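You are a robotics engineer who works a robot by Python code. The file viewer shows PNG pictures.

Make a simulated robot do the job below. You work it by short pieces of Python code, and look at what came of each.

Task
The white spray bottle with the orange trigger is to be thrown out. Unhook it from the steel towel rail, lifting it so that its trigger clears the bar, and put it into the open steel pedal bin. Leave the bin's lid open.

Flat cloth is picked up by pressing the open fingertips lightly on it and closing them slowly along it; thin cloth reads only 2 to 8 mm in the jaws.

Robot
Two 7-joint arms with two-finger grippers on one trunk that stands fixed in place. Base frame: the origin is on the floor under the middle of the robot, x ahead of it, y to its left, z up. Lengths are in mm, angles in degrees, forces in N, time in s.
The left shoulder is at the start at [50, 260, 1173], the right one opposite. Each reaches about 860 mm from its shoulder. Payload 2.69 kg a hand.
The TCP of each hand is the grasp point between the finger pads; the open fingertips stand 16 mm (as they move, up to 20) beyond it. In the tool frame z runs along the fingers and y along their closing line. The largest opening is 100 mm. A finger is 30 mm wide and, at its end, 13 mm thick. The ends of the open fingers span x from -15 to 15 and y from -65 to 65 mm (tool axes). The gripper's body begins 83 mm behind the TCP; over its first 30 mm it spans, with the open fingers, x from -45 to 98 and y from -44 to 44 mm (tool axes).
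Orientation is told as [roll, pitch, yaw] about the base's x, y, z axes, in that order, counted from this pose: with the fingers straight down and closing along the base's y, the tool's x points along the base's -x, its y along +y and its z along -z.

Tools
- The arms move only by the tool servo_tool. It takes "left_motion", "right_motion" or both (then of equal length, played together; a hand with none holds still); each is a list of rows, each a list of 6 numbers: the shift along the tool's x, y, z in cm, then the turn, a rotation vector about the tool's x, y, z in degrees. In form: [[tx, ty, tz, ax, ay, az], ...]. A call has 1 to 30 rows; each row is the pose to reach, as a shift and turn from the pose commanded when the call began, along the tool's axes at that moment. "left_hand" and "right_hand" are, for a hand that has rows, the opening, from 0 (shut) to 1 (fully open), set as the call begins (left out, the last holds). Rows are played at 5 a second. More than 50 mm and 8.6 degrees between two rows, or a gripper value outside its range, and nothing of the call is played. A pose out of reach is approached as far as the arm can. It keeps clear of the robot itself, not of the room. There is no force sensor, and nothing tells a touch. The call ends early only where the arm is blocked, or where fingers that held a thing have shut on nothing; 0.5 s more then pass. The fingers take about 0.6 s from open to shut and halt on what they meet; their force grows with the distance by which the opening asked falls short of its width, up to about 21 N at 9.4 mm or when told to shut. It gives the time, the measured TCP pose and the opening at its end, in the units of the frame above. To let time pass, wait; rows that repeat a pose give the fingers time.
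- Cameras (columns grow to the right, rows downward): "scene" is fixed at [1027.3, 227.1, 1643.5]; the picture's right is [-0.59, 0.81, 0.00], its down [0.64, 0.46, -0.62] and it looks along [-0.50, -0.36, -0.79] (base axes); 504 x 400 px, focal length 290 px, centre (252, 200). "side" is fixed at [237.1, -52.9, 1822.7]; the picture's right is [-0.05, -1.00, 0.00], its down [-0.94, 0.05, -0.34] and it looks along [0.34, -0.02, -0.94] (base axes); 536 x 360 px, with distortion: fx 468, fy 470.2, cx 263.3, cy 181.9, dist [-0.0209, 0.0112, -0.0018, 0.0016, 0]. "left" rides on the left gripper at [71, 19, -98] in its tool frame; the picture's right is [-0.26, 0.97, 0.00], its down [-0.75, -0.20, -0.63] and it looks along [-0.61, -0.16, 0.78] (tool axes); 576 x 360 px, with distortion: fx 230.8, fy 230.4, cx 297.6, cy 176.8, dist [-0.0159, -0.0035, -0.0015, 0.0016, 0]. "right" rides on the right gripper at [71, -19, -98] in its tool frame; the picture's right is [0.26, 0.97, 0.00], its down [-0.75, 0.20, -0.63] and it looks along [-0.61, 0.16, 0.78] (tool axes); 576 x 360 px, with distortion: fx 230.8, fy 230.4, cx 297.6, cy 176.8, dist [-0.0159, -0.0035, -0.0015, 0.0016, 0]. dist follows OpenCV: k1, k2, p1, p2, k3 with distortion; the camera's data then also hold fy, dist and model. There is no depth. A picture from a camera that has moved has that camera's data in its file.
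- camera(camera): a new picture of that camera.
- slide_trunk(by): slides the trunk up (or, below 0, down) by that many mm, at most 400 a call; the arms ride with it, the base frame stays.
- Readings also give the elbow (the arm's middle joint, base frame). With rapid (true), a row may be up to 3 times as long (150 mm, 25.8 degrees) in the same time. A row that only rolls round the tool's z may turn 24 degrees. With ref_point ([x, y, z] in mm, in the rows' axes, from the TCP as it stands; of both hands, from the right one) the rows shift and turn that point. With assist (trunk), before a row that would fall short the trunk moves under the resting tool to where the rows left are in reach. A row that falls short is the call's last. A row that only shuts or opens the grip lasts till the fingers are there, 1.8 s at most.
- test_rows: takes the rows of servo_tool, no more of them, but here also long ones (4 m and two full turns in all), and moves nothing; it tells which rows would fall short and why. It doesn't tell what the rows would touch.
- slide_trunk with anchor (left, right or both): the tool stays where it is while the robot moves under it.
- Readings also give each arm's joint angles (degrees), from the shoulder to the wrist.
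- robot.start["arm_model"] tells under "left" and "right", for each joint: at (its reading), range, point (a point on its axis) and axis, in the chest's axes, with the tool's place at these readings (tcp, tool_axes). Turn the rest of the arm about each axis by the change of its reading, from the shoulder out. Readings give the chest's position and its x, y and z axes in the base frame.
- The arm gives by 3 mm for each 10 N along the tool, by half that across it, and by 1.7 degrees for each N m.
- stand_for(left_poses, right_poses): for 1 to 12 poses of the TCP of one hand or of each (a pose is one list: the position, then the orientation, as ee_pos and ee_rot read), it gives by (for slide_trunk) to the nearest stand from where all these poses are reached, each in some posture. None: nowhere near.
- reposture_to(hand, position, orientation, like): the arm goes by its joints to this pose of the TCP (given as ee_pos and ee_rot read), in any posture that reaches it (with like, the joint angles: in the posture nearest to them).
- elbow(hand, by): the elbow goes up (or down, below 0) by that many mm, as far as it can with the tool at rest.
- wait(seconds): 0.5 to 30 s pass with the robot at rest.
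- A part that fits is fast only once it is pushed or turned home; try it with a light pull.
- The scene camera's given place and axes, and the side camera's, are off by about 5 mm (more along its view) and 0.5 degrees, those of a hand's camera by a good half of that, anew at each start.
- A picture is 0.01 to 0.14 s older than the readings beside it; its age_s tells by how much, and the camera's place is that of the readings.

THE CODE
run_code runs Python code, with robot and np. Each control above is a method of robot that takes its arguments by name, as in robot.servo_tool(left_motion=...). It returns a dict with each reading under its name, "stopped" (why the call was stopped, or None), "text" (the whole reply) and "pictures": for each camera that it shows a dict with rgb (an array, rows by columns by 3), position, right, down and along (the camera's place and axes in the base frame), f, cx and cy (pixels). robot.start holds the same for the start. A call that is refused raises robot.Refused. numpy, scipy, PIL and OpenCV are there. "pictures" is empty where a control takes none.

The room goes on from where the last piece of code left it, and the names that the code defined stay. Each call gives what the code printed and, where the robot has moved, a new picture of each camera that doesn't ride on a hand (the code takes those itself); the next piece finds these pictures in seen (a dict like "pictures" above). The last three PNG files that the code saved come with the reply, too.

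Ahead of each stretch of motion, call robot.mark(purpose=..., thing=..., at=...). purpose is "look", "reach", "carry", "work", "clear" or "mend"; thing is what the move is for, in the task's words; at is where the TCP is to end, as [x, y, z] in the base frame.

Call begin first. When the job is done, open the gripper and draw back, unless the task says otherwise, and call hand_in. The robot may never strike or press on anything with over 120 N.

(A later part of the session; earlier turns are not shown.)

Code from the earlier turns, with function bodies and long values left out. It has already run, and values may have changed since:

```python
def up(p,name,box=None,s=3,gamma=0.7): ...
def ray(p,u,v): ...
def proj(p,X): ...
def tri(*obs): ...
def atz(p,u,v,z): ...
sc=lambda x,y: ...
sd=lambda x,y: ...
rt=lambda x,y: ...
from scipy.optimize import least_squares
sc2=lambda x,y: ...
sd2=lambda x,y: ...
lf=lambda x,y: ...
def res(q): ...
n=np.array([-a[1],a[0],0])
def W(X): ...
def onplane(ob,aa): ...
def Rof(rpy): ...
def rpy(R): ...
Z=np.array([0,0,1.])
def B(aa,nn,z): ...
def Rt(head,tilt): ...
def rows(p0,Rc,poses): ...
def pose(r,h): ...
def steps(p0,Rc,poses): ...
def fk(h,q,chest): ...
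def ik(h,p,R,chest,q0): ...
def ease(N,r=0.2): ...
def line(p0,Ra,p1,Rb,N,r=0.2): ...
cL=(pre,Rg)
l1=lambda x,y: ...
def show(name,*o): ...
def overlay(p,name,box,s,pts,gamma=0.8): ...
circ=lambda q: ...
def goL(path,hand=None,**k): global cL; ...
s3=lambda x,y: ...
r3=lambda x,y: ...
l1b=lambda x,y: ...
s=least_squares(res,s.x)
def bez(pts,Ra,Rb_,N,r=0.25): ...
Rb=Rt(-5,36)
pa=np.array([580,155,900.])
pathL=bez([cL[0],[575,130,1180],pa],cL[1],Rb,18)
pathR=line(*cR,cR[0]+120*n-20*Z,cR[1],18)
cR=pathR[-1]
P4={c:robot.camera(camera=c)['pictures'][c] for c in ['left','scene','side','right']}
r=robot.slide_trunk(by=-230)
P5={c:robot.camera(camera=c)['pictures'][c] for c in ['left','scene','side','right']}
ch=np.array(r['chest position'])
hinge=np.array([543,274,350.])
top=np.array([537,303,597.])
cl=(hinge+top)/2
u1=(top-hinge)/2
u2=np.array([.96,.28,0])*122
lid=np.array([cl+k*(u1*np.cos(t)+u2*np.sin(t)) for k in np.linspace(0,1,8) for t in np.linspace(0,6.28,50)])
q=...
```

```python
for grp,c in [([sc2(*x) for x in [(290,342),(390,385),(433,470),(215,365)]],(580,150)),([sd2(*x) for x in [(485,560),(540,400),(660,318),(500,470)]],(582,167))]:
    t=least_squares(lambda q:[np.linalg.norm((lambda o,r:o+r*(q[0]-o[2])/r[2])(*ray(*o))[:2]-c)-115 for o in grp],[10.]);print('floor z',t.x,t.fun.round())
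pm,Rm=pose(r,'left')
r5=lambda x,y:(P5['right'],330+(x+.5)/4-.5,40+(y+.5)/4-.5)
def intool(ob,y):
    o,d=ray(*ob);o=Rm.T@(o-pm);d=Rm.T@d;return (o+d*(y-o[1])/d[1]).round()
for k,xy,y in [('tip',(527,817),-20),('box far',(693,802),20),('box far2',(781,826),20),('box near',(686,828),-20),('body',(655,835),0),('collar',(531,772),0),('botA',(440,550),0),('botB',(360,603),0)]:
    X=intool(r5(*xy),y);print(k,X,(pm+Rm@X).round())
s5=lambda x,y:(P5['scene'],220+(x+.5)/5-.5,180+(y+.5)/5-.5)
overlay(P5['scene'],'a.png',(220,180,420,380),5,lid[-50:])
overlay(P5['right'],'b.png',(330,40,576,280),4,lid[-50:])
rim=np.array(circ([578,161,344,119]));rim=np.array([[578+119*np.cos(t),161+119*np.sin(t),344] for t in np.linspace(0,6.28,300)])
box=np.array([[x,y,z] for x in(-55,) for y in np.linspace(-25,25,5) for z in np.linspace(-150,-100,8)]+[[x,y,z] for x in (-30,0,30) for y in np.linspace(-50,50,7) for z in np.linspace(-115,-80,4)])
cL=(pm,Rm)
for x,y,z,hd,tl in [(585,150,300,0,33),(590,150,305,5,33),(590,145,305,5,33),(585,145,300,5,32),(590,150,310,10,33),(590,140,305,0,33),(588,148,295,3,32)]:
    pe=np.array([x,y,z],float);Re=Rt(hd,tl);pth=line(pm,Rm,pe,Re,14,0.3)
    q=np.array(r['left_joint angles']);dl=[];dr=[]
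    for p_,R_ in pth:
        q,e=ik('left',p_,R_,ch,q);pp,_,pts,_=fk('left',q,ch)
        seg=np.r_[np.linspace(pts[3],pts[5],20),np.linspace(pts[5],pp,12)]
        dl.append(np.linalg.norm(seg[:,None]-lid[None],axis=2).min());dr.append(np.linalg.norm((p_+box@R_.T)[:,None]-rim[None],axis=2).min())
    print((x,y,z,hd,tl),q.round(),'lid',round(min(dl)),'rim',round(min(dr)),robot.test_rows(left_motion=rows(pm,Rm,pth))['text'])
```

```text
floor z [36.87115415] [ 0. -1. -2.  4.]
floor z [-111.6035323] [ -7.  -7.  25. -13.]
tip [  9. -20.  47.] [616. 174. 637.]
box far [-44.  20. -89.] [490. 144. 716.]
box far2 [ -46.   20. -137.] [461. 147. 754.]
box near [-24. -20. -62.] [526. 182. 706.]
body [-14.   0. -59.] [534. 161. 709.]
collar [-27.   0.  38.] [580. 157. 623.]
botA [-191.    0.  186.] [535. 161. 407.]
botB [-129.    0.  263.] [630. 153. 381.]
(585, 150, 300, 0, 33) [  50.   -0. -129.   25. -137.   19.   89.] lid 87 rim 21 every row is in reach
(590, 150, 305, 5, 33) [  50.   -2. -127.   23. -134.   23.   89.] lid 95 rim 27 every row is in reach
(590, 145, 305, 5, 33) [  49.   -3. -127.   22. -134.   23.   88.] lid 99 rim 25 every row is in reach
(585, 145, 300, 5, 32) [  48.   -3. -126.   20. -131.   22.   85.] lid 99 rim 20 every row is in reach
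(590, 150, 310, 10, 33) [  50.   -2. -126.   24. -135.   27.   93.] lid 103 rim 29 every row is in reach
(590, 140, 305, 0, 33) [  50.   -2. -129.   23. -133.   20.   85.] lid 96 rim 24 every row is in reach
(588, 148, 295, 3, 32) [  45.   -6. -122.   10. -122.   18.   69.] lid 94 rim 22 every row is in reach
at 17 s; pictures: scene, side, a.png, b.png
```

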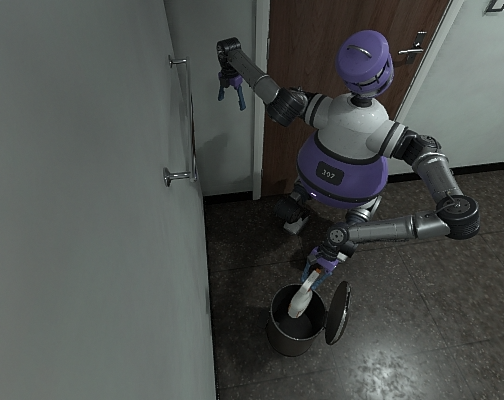

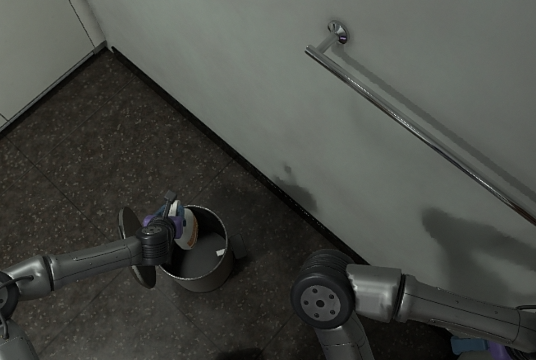

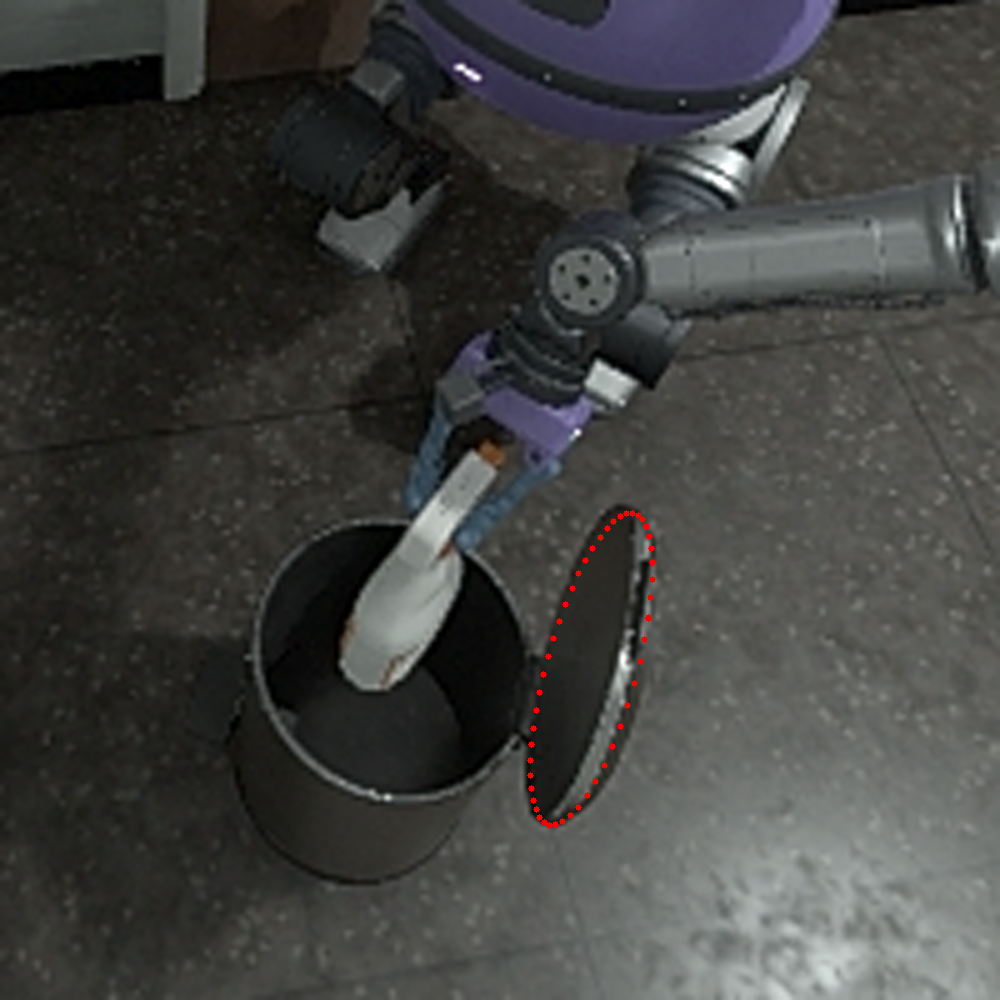

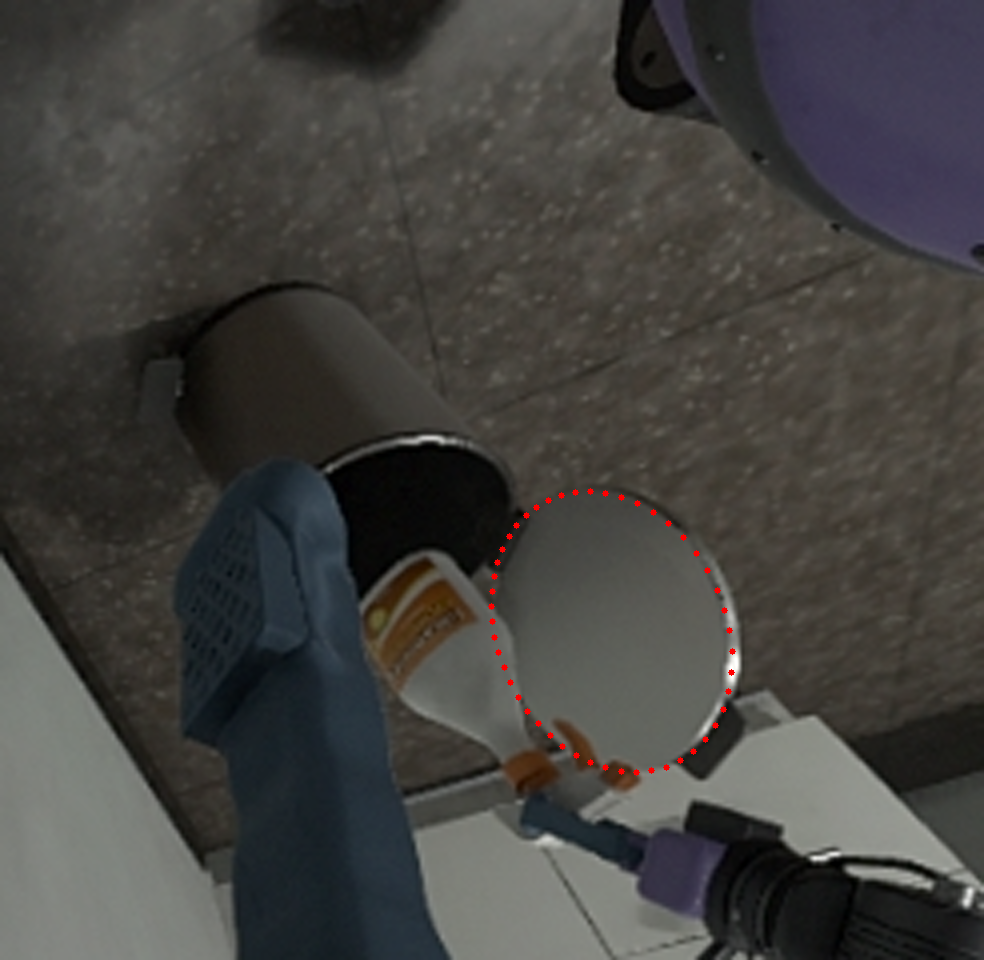

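```python
print('lever',tri(sd2(703,445),lf(589,62),sc2(238,445)))
pe=np.array([588,149,305.]);Re=Rt(5,34)
robot.mark(purpose='carry',thing='white spray bottle',at=[float(v) for v in pe])
r=goL(line(*cL,pe,Re,16,0.35))
P6={c:robot.camera(camera=c)['pictures'][c] for c in ['left','scene','side','right']}
up(P6['left'],'a.png',None,2,0.6)
up(P6['scene'],'b.png',(240,220,400,380),6)
up(P6['right'],'c.png',(350,60,550,260),5)
```

```text
lever (array([592.5,  95.8,  55.1]), [10.1, 8.7, 6.5])
None time_s: 20.7
left_ee_pos: [587.4, 146.5, 304.8]
left_ee_rot: [-0.2, 33.9, -175.3]
left_opening: 24.3
left_joint angles: [49.5, -0.6, -124.6, 25.8, -141.9, 24.4, 93.4]
left_elbow: [294.5, 241.4, 720.0]
right_ee_pos: [227.4, -456.6, 958.3]
right_ee_rot: [0.0, -0.1, 0.0]
right_opening: 100.1
right_joint angles: [119.0, -21.4, 69.1, 123.2, 49.8, 98.8, 69.7]
right_elbow: [319.2, -155.8, 1102.6]
left joints allow a turn about the tool's z of: [270.0, -90.0]
trunk travel left (down, up): [-1.0, 322.0]
chest position: [1.1, 0.4, 944.2]
chest axes: [[1.0, 0.0, -0.0007], [0.0, 1.0, -0.0002], [0.0007, 0.0002, 1.0]]
at 21 s; pictures: scene, side, a.png, b.png, c.png
```

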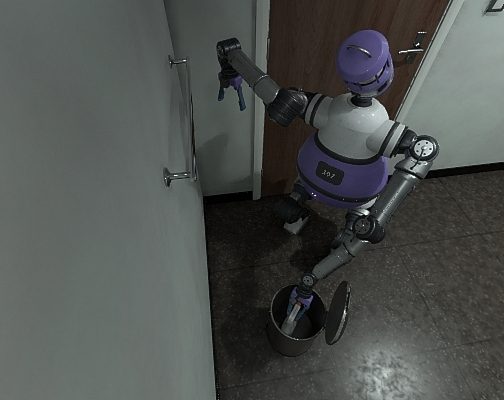

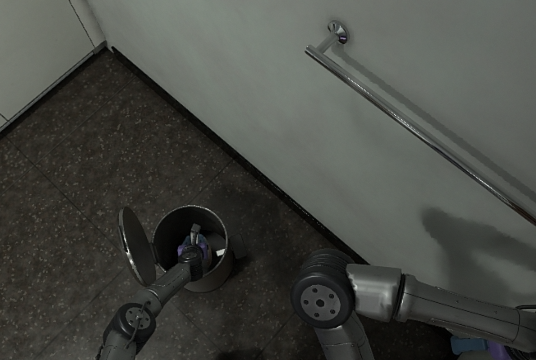

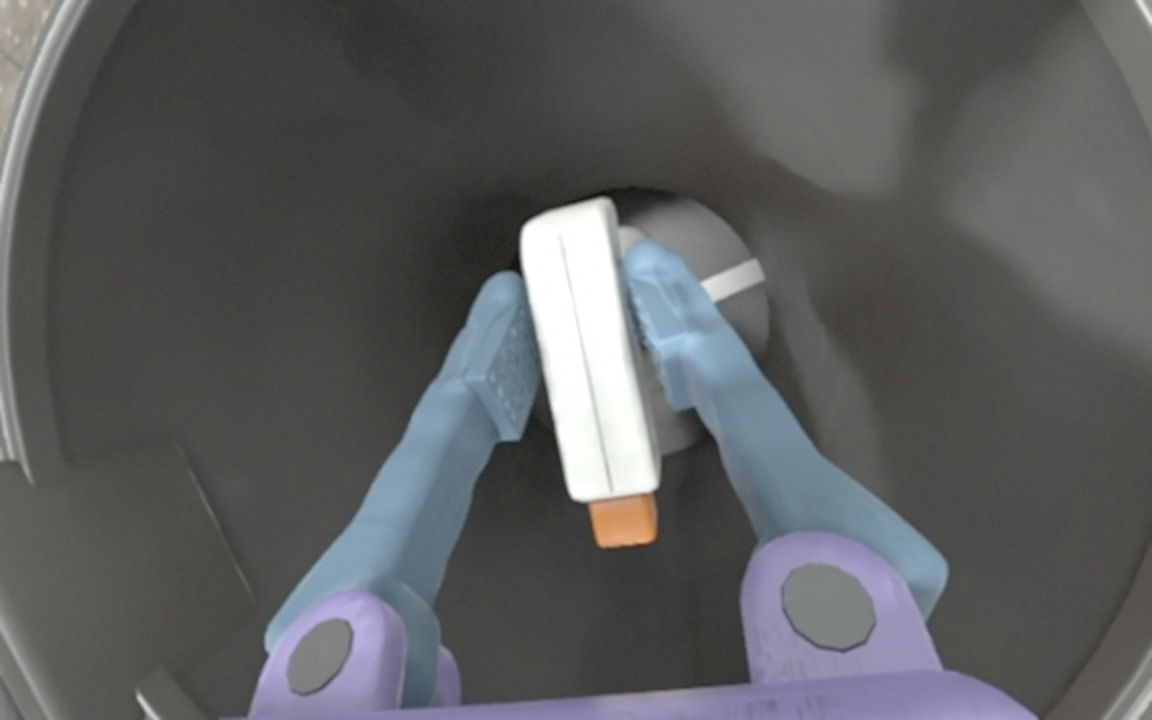

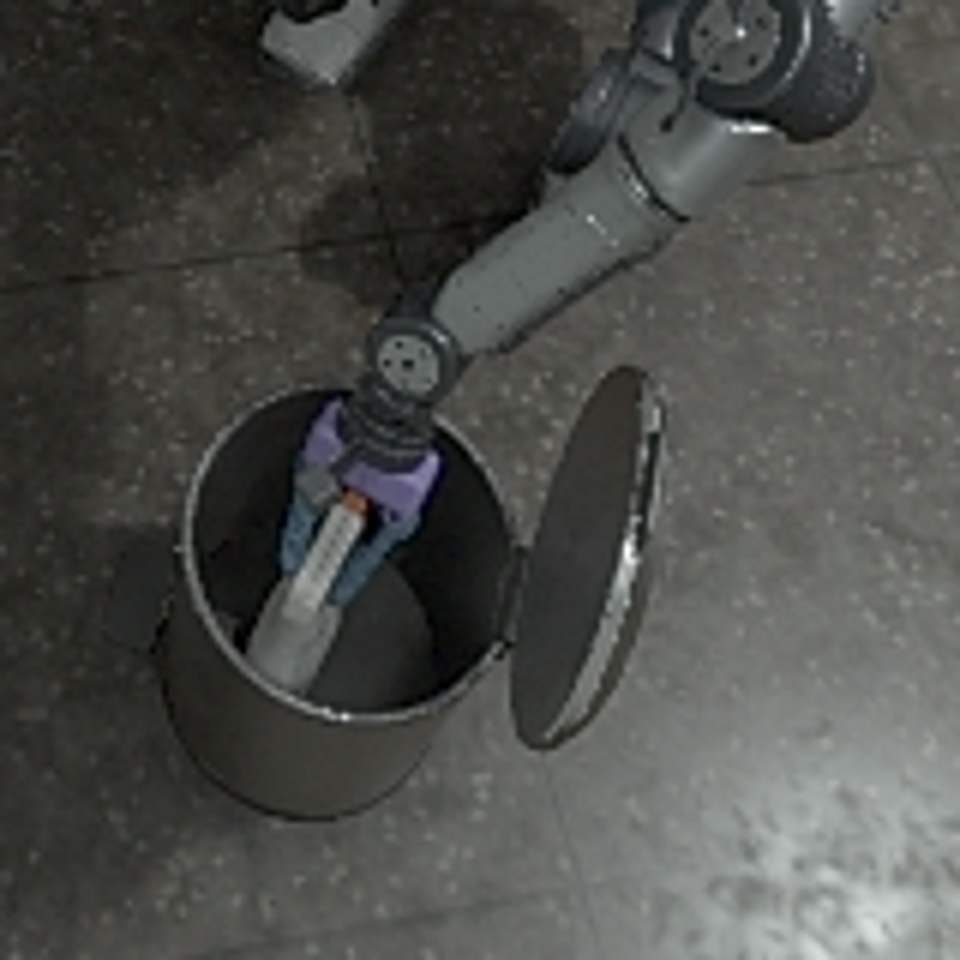

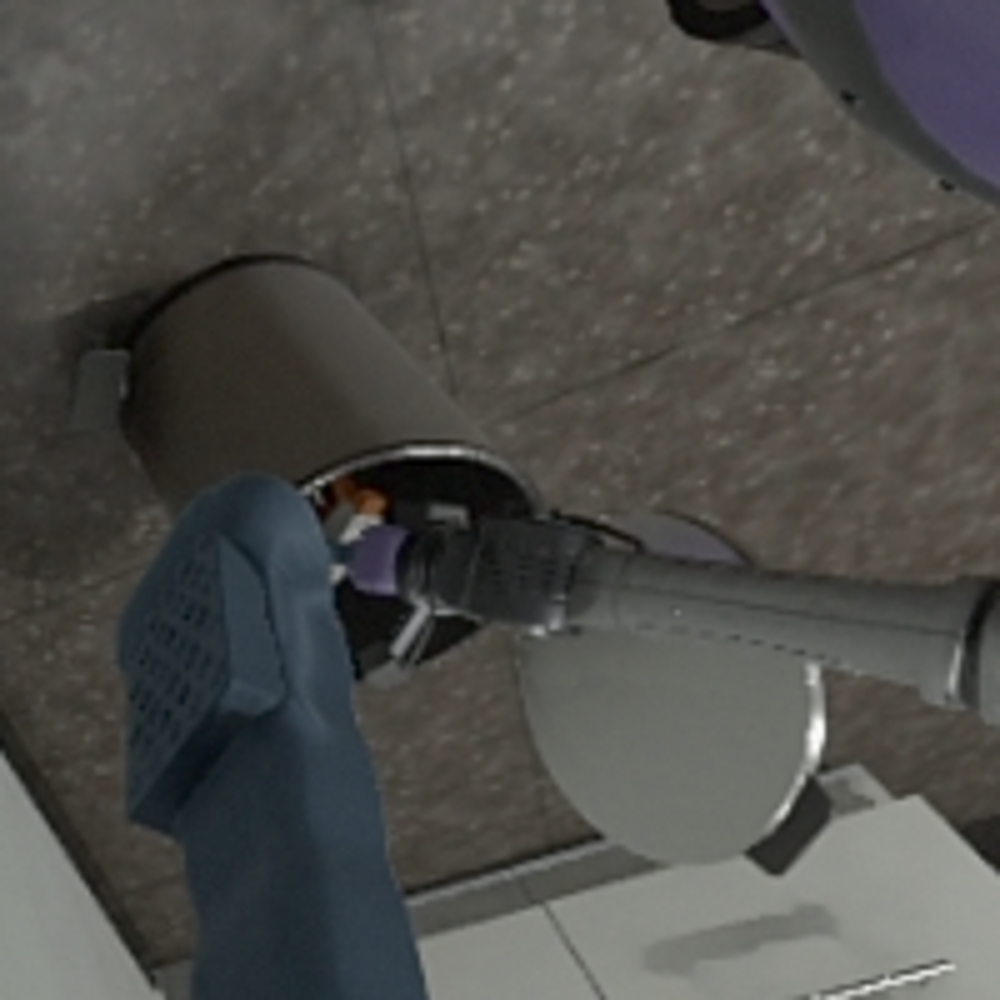

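```python
l6=lambda x,y:(P6['left'],(x+.5)/2-.5,(y+.5)/2-.5)
def az(o,z):
    o,d=ray(*o);return o+d*(z-o[2])/d[2]
g=[l6(*x) for x in [(135,5),(62,200),(48,330),(62,455),(1082,3),(1150,120),(1148,550),(1045,712)]]
t=least_squares(lambda q:[np.linalg.norm(az(o,341)[:2]-q[:2])-q[2] for o in g],[578,160,112.]);print(t.x,t.fun.round(1))
g=[l6(*x) for x in [(68,5),(12,180),(2,300),(12,440),(1143,5),(1110,712),(1150,660)]]
t=least_squares(lambda q:[np.linalg.norm(az(o,q[2])[:2]-q[:2])-119 for o in g],[578,160,343.]);print(t.x,t.fun.round(1))
g=[l6(*x) for x in [(640,187),(730,225),(770,310),(665,455),(535,410),(758,362)]]
for rad in (108,111,114):
    t=least_squares(lambda q:[np.linalg.norm(az(o,q[2])[:2]-q[:2])-rad for o in g],[578,160,20.]);print(rad,t.x,t.fun.round(1))
for z in (298,295,292):
    print(z,robot.test_rows(left_motion=rows(*cL,line(*cL,np.array([586,150,z]),Re,3)))['text'])
```

```text
[578.21749517 161.86691109 116.60791441] [ 0.2 -1.1 -0.1  1.1 -0.1  0.6  0.1 -0.6]
[578.39559606 163.57129067 347.64096613] [ 1.2 -0.5 -1.1  0.5 -0.5 -0.1  0.5]
108 [581.04644678 159.10416251  56.06491613] [ 0.   0.7  1.1  2.4 -1.2 -3.3]
111 [580.70884806 159.93761146  45.74727476] [ 0.   0.7  1.1  2.5 -1.2 -3.3]
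114 [580.37124942 160.77106048  35.42963402] [ 0.   0.8  1.1  2.6 -1.2 -3.4]
298 every row is in reach
295 every row is in reach
292 every row is in reach
at 21 s; pictures: scene, side
```

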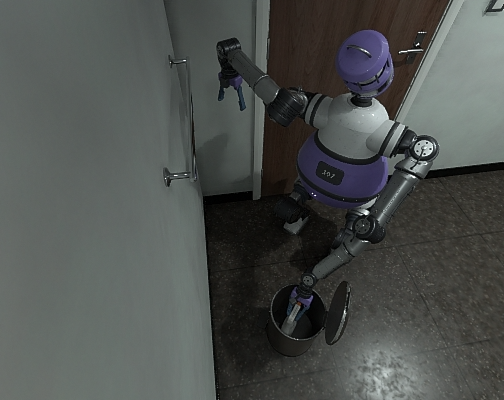

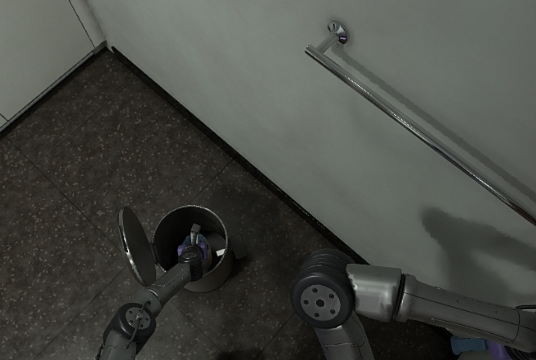

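```python
pf=np.array([588,149,298.])
robot.mark(purpose='carry',thing='white spray bottle',at=[float(v) for v in pf])
r=goL(line(*cL,pf,Re,2))
pup=np.array([560,130,660.])
robot.mark(purpose='clear',thing='white spray bottle',at=[float(v) for v in pup])
r=goL([cL],0.65)
P7={c:robot.camera(camera=c)['pictures'][c] for c in ['left','scene']}
up(P7['left'],'a.png',None,2,0.7)
up(P7['scene'],'b.png',(240,220,400,380),6)
pthU=bez([cL[0],[586,145,430],pup],Re,Re,13,0.3)
print(steps(*cL,pthU));print(robot.test_rows(left_motion=rows(*cL,pthU))['text'])
```

```text
None time_s: 22.5
left_ee_pos: [588.7, 148.4, 299.6]
left_ee_rot: [-0.2, 33.9, -175.3]
left_opening: 24.3
left_joint angles: [46.3, -3.7, -122.3, 17.3, -137.9, 21.2, 86.3]
left_elbow: [279.7, 226.1, 708.8]
right_ee_pos: [227.4, -456.6, 958.2]
right_ee_rot: [0.0, 0.0, 0.0]
right_opening: 100.1
right_joint angles: [118.9, -21.4, 69.1, 123.4, 49.9, 98.7, 69.7]
right_elbow: [321.9, -155.8, 1103.3]
left joints allow a turn about the tool's z of: [260.0, -90.0]
trunk travel left (down, up): [-1.0, 322.0]
chest position: [1.3, -0.3, 945.8]
chest axes: [[1.0, 0.0, -0.0008], [0.0, 1.0, -0.0002], [0.0008, 0.0002, 1.0]]
None time_s: 24.3
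left_ee_pos: [589.0, 147.3, 299.0]
left_ee_rot: [0.1, 34.2, -175.3]
left_opening: 64.3
left_joint angles: [47.3, -3.1, -125.2, 19.4, -138.4, 21.5, 90.0]
left_elbow: [284.0, 226.4, 711.3]
right_ee_pos: [228.1, -458.0, 959.4]
right_ee_rot: [0.0, -0.1, 0.0]
right_opening: 100.1
right_joint angles: [119.0, -21.3, 69.0, 123.2, 49.8, 98.8, 69.7]
right_elbow: [321.8, -160.0, 1103.4]
left joints allow a turn about the tool's z of: [260.0, -100.0]
trunk travel left (down, up): [-1.0, 322.0]
chest position: [-0.6, -0.8, 943.7]
chest axes: [[1.0, 0.0, 0.0], [0.0, 1.0, 0.0], [0.0, 0.0, 1.0]]
[(5.1, 0.0), (15.4, 0.0), (25.6, 0.0), (35.9, 0.0), (40.0, 0.0), (40.0, 0.0), (40.0, 0.0), (40.0, 0.0), (40.0, 0.0), (35.9, 0.0), (25.6, 0.0), (15.4, 0.0), (5.1, 0.0)]
every row is in reach
at 24 s; pictures: scene, side, a.png, b.png
```

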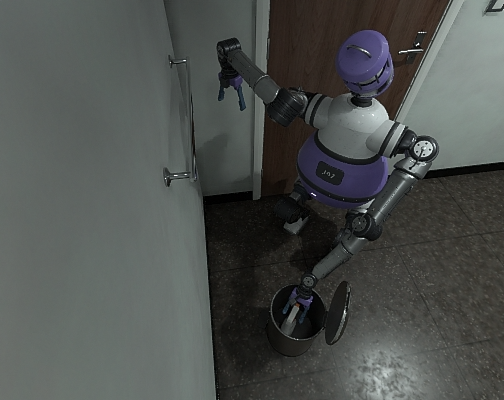

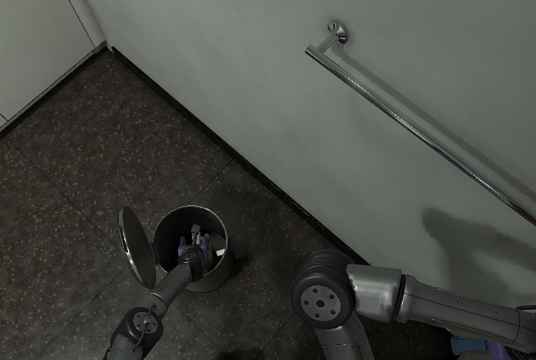

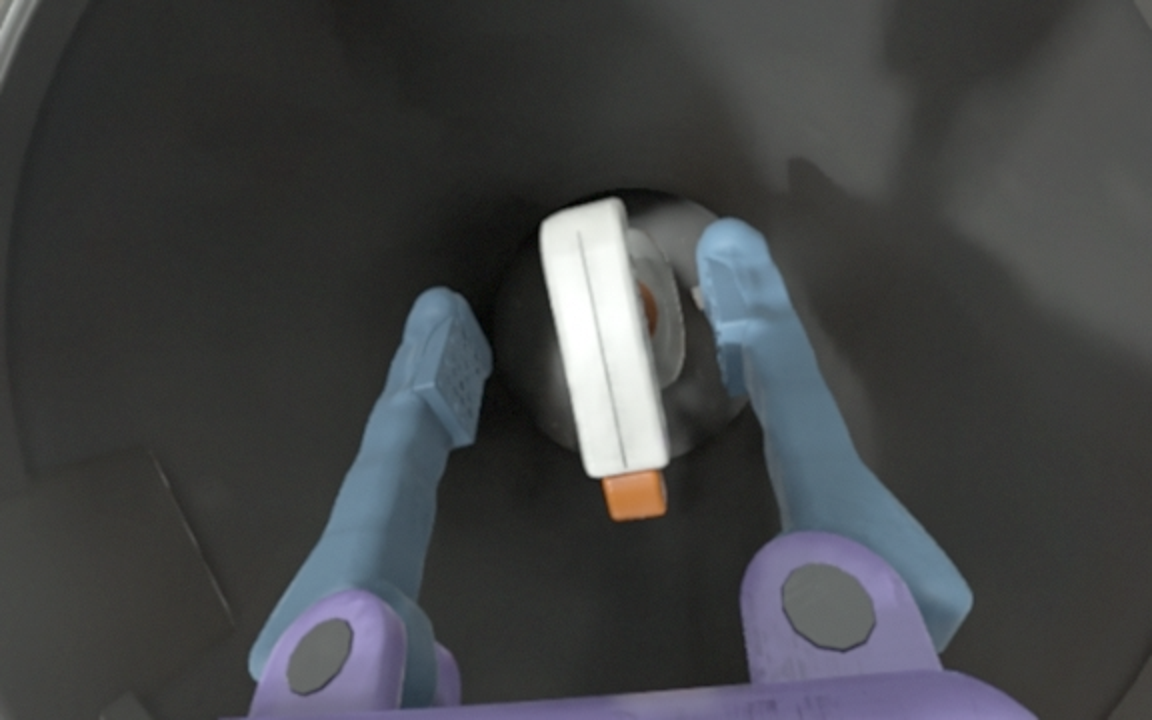

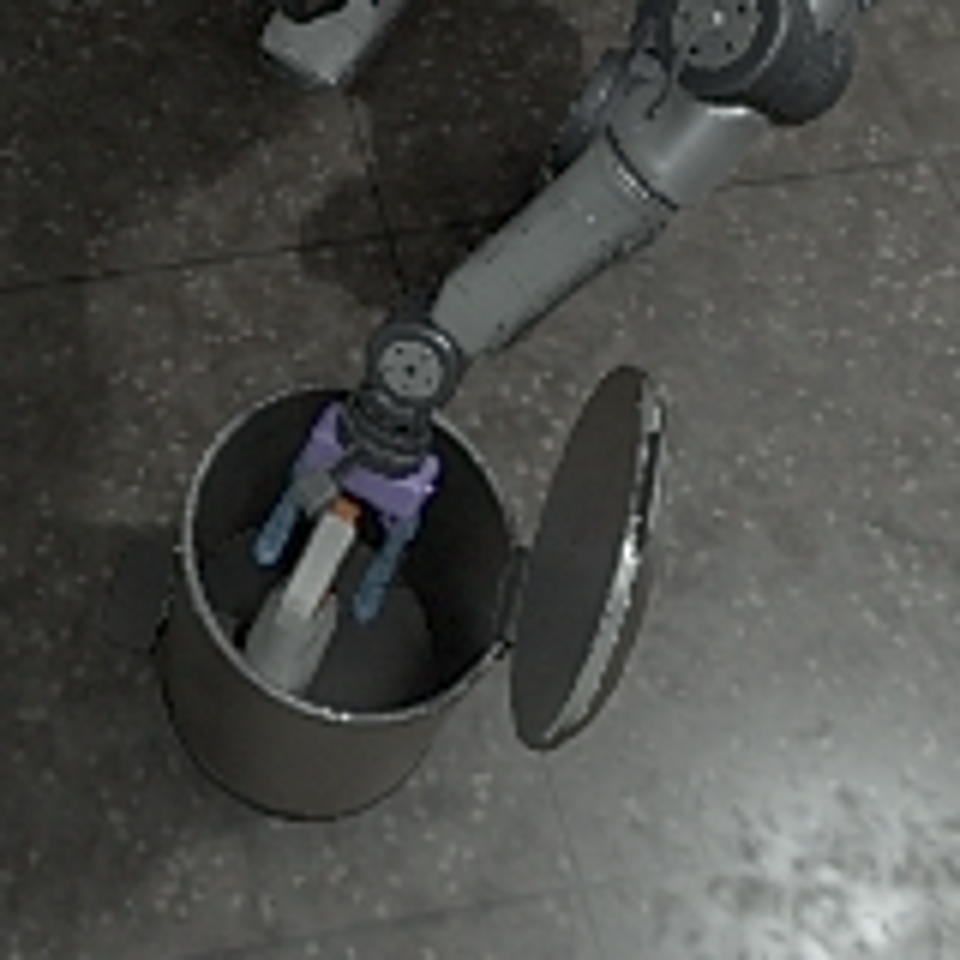

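```python
robot.mark(purpose='clear',thing='white spray bottle',at=[float(v) for v in pup])
r=goL(pthU)
P8={c:robot.camera(camera=c)['pictures'][c] for c in ['left','scene','side']}
up(P8['left'],'a.png',None,2,0.7)
up(P8['scene'],'b.png',(240,250,380,380),6,0.6)
up(P8['side'],'c.png',(100,180,270,310),6,0.6)
```

```text
None time_s: 27.4
left_ee_pos: [560.6, 129.5, 661.7]
left_ee_rot: [0.2, 34.2, -175.2]
left_opening: 64.3
left_joint angles: [97.3, 26.6, -118.7, 103.3, -127.6, 62.9, 97.5]
left_elbow: [350.1, 391.2, 973.3]
right_ee_pos: [228.1, -458.0, 959.5]
right_ee_rot: [0.0, -0.1, 0.0]
right_opening: 100.1
right_joint angles: [119.0, -21.3, 69.0, 123.2, 49.8, 98.8, 69.7]
right_elbow: [321.8, -160.0, 1103.4]
left joints allow a turn about the tool's z of: [280.0, -120.0]
trunk travel left (down, up): [-1.0, 322.0]
chest position: [-0.6, -0.8, 943.7]
chest axes: [[1.0, 0.0, 0.0], [0.0, 1.0, -0.0001], [0.0, 0.0001, 1.0]]
at 27 s; pictures: scene, side, a.png, b.png, c.png
```

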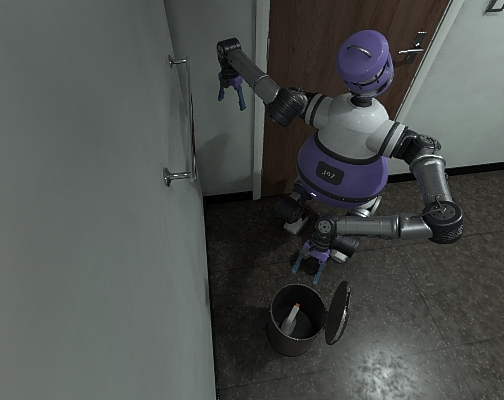

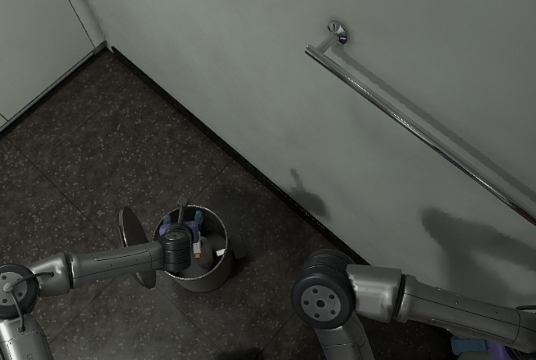

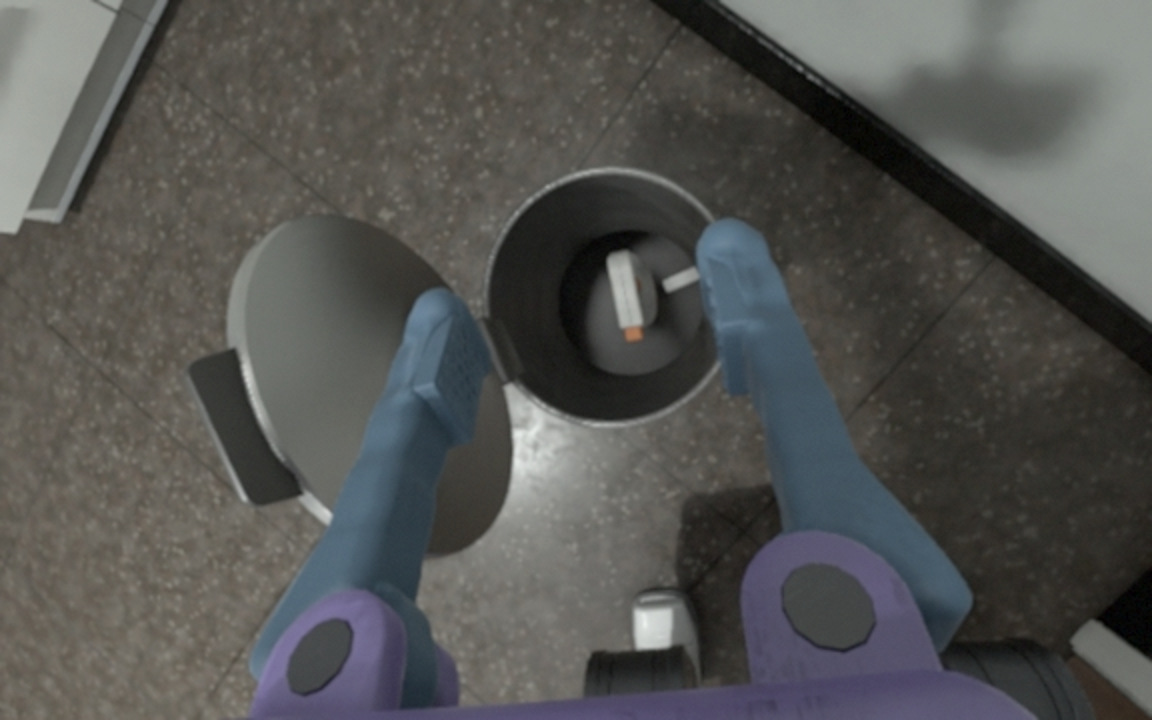

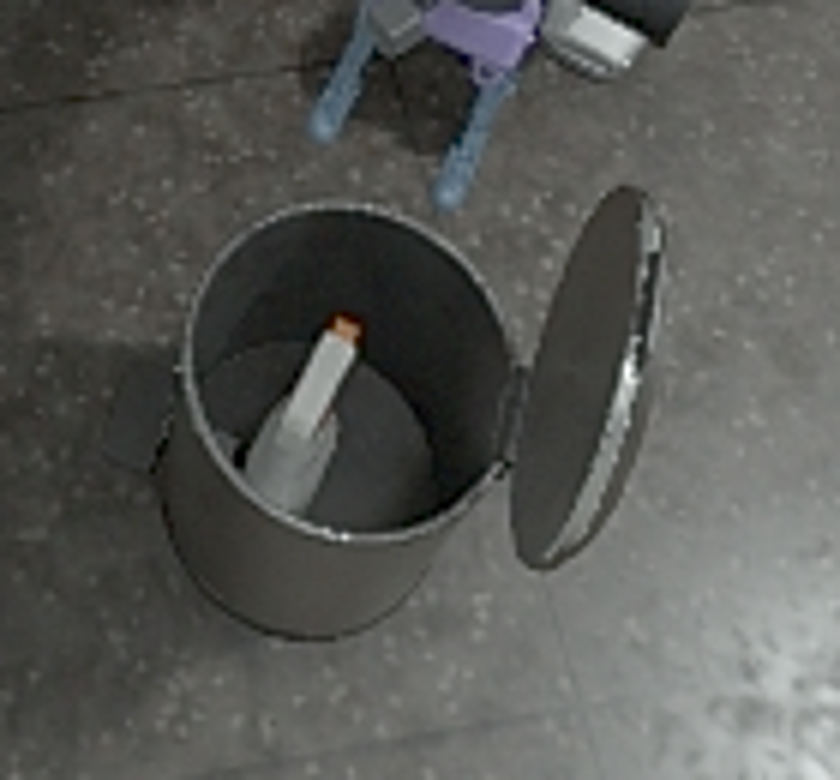

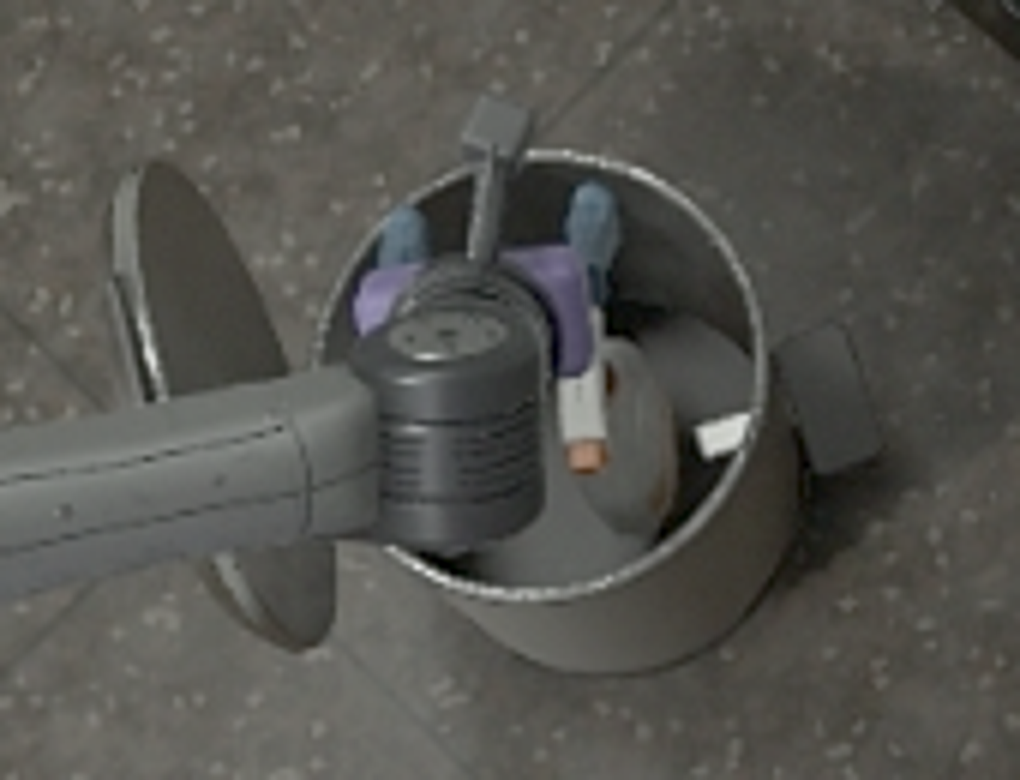

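Request:
hand_in()

```text
Handed in.
```

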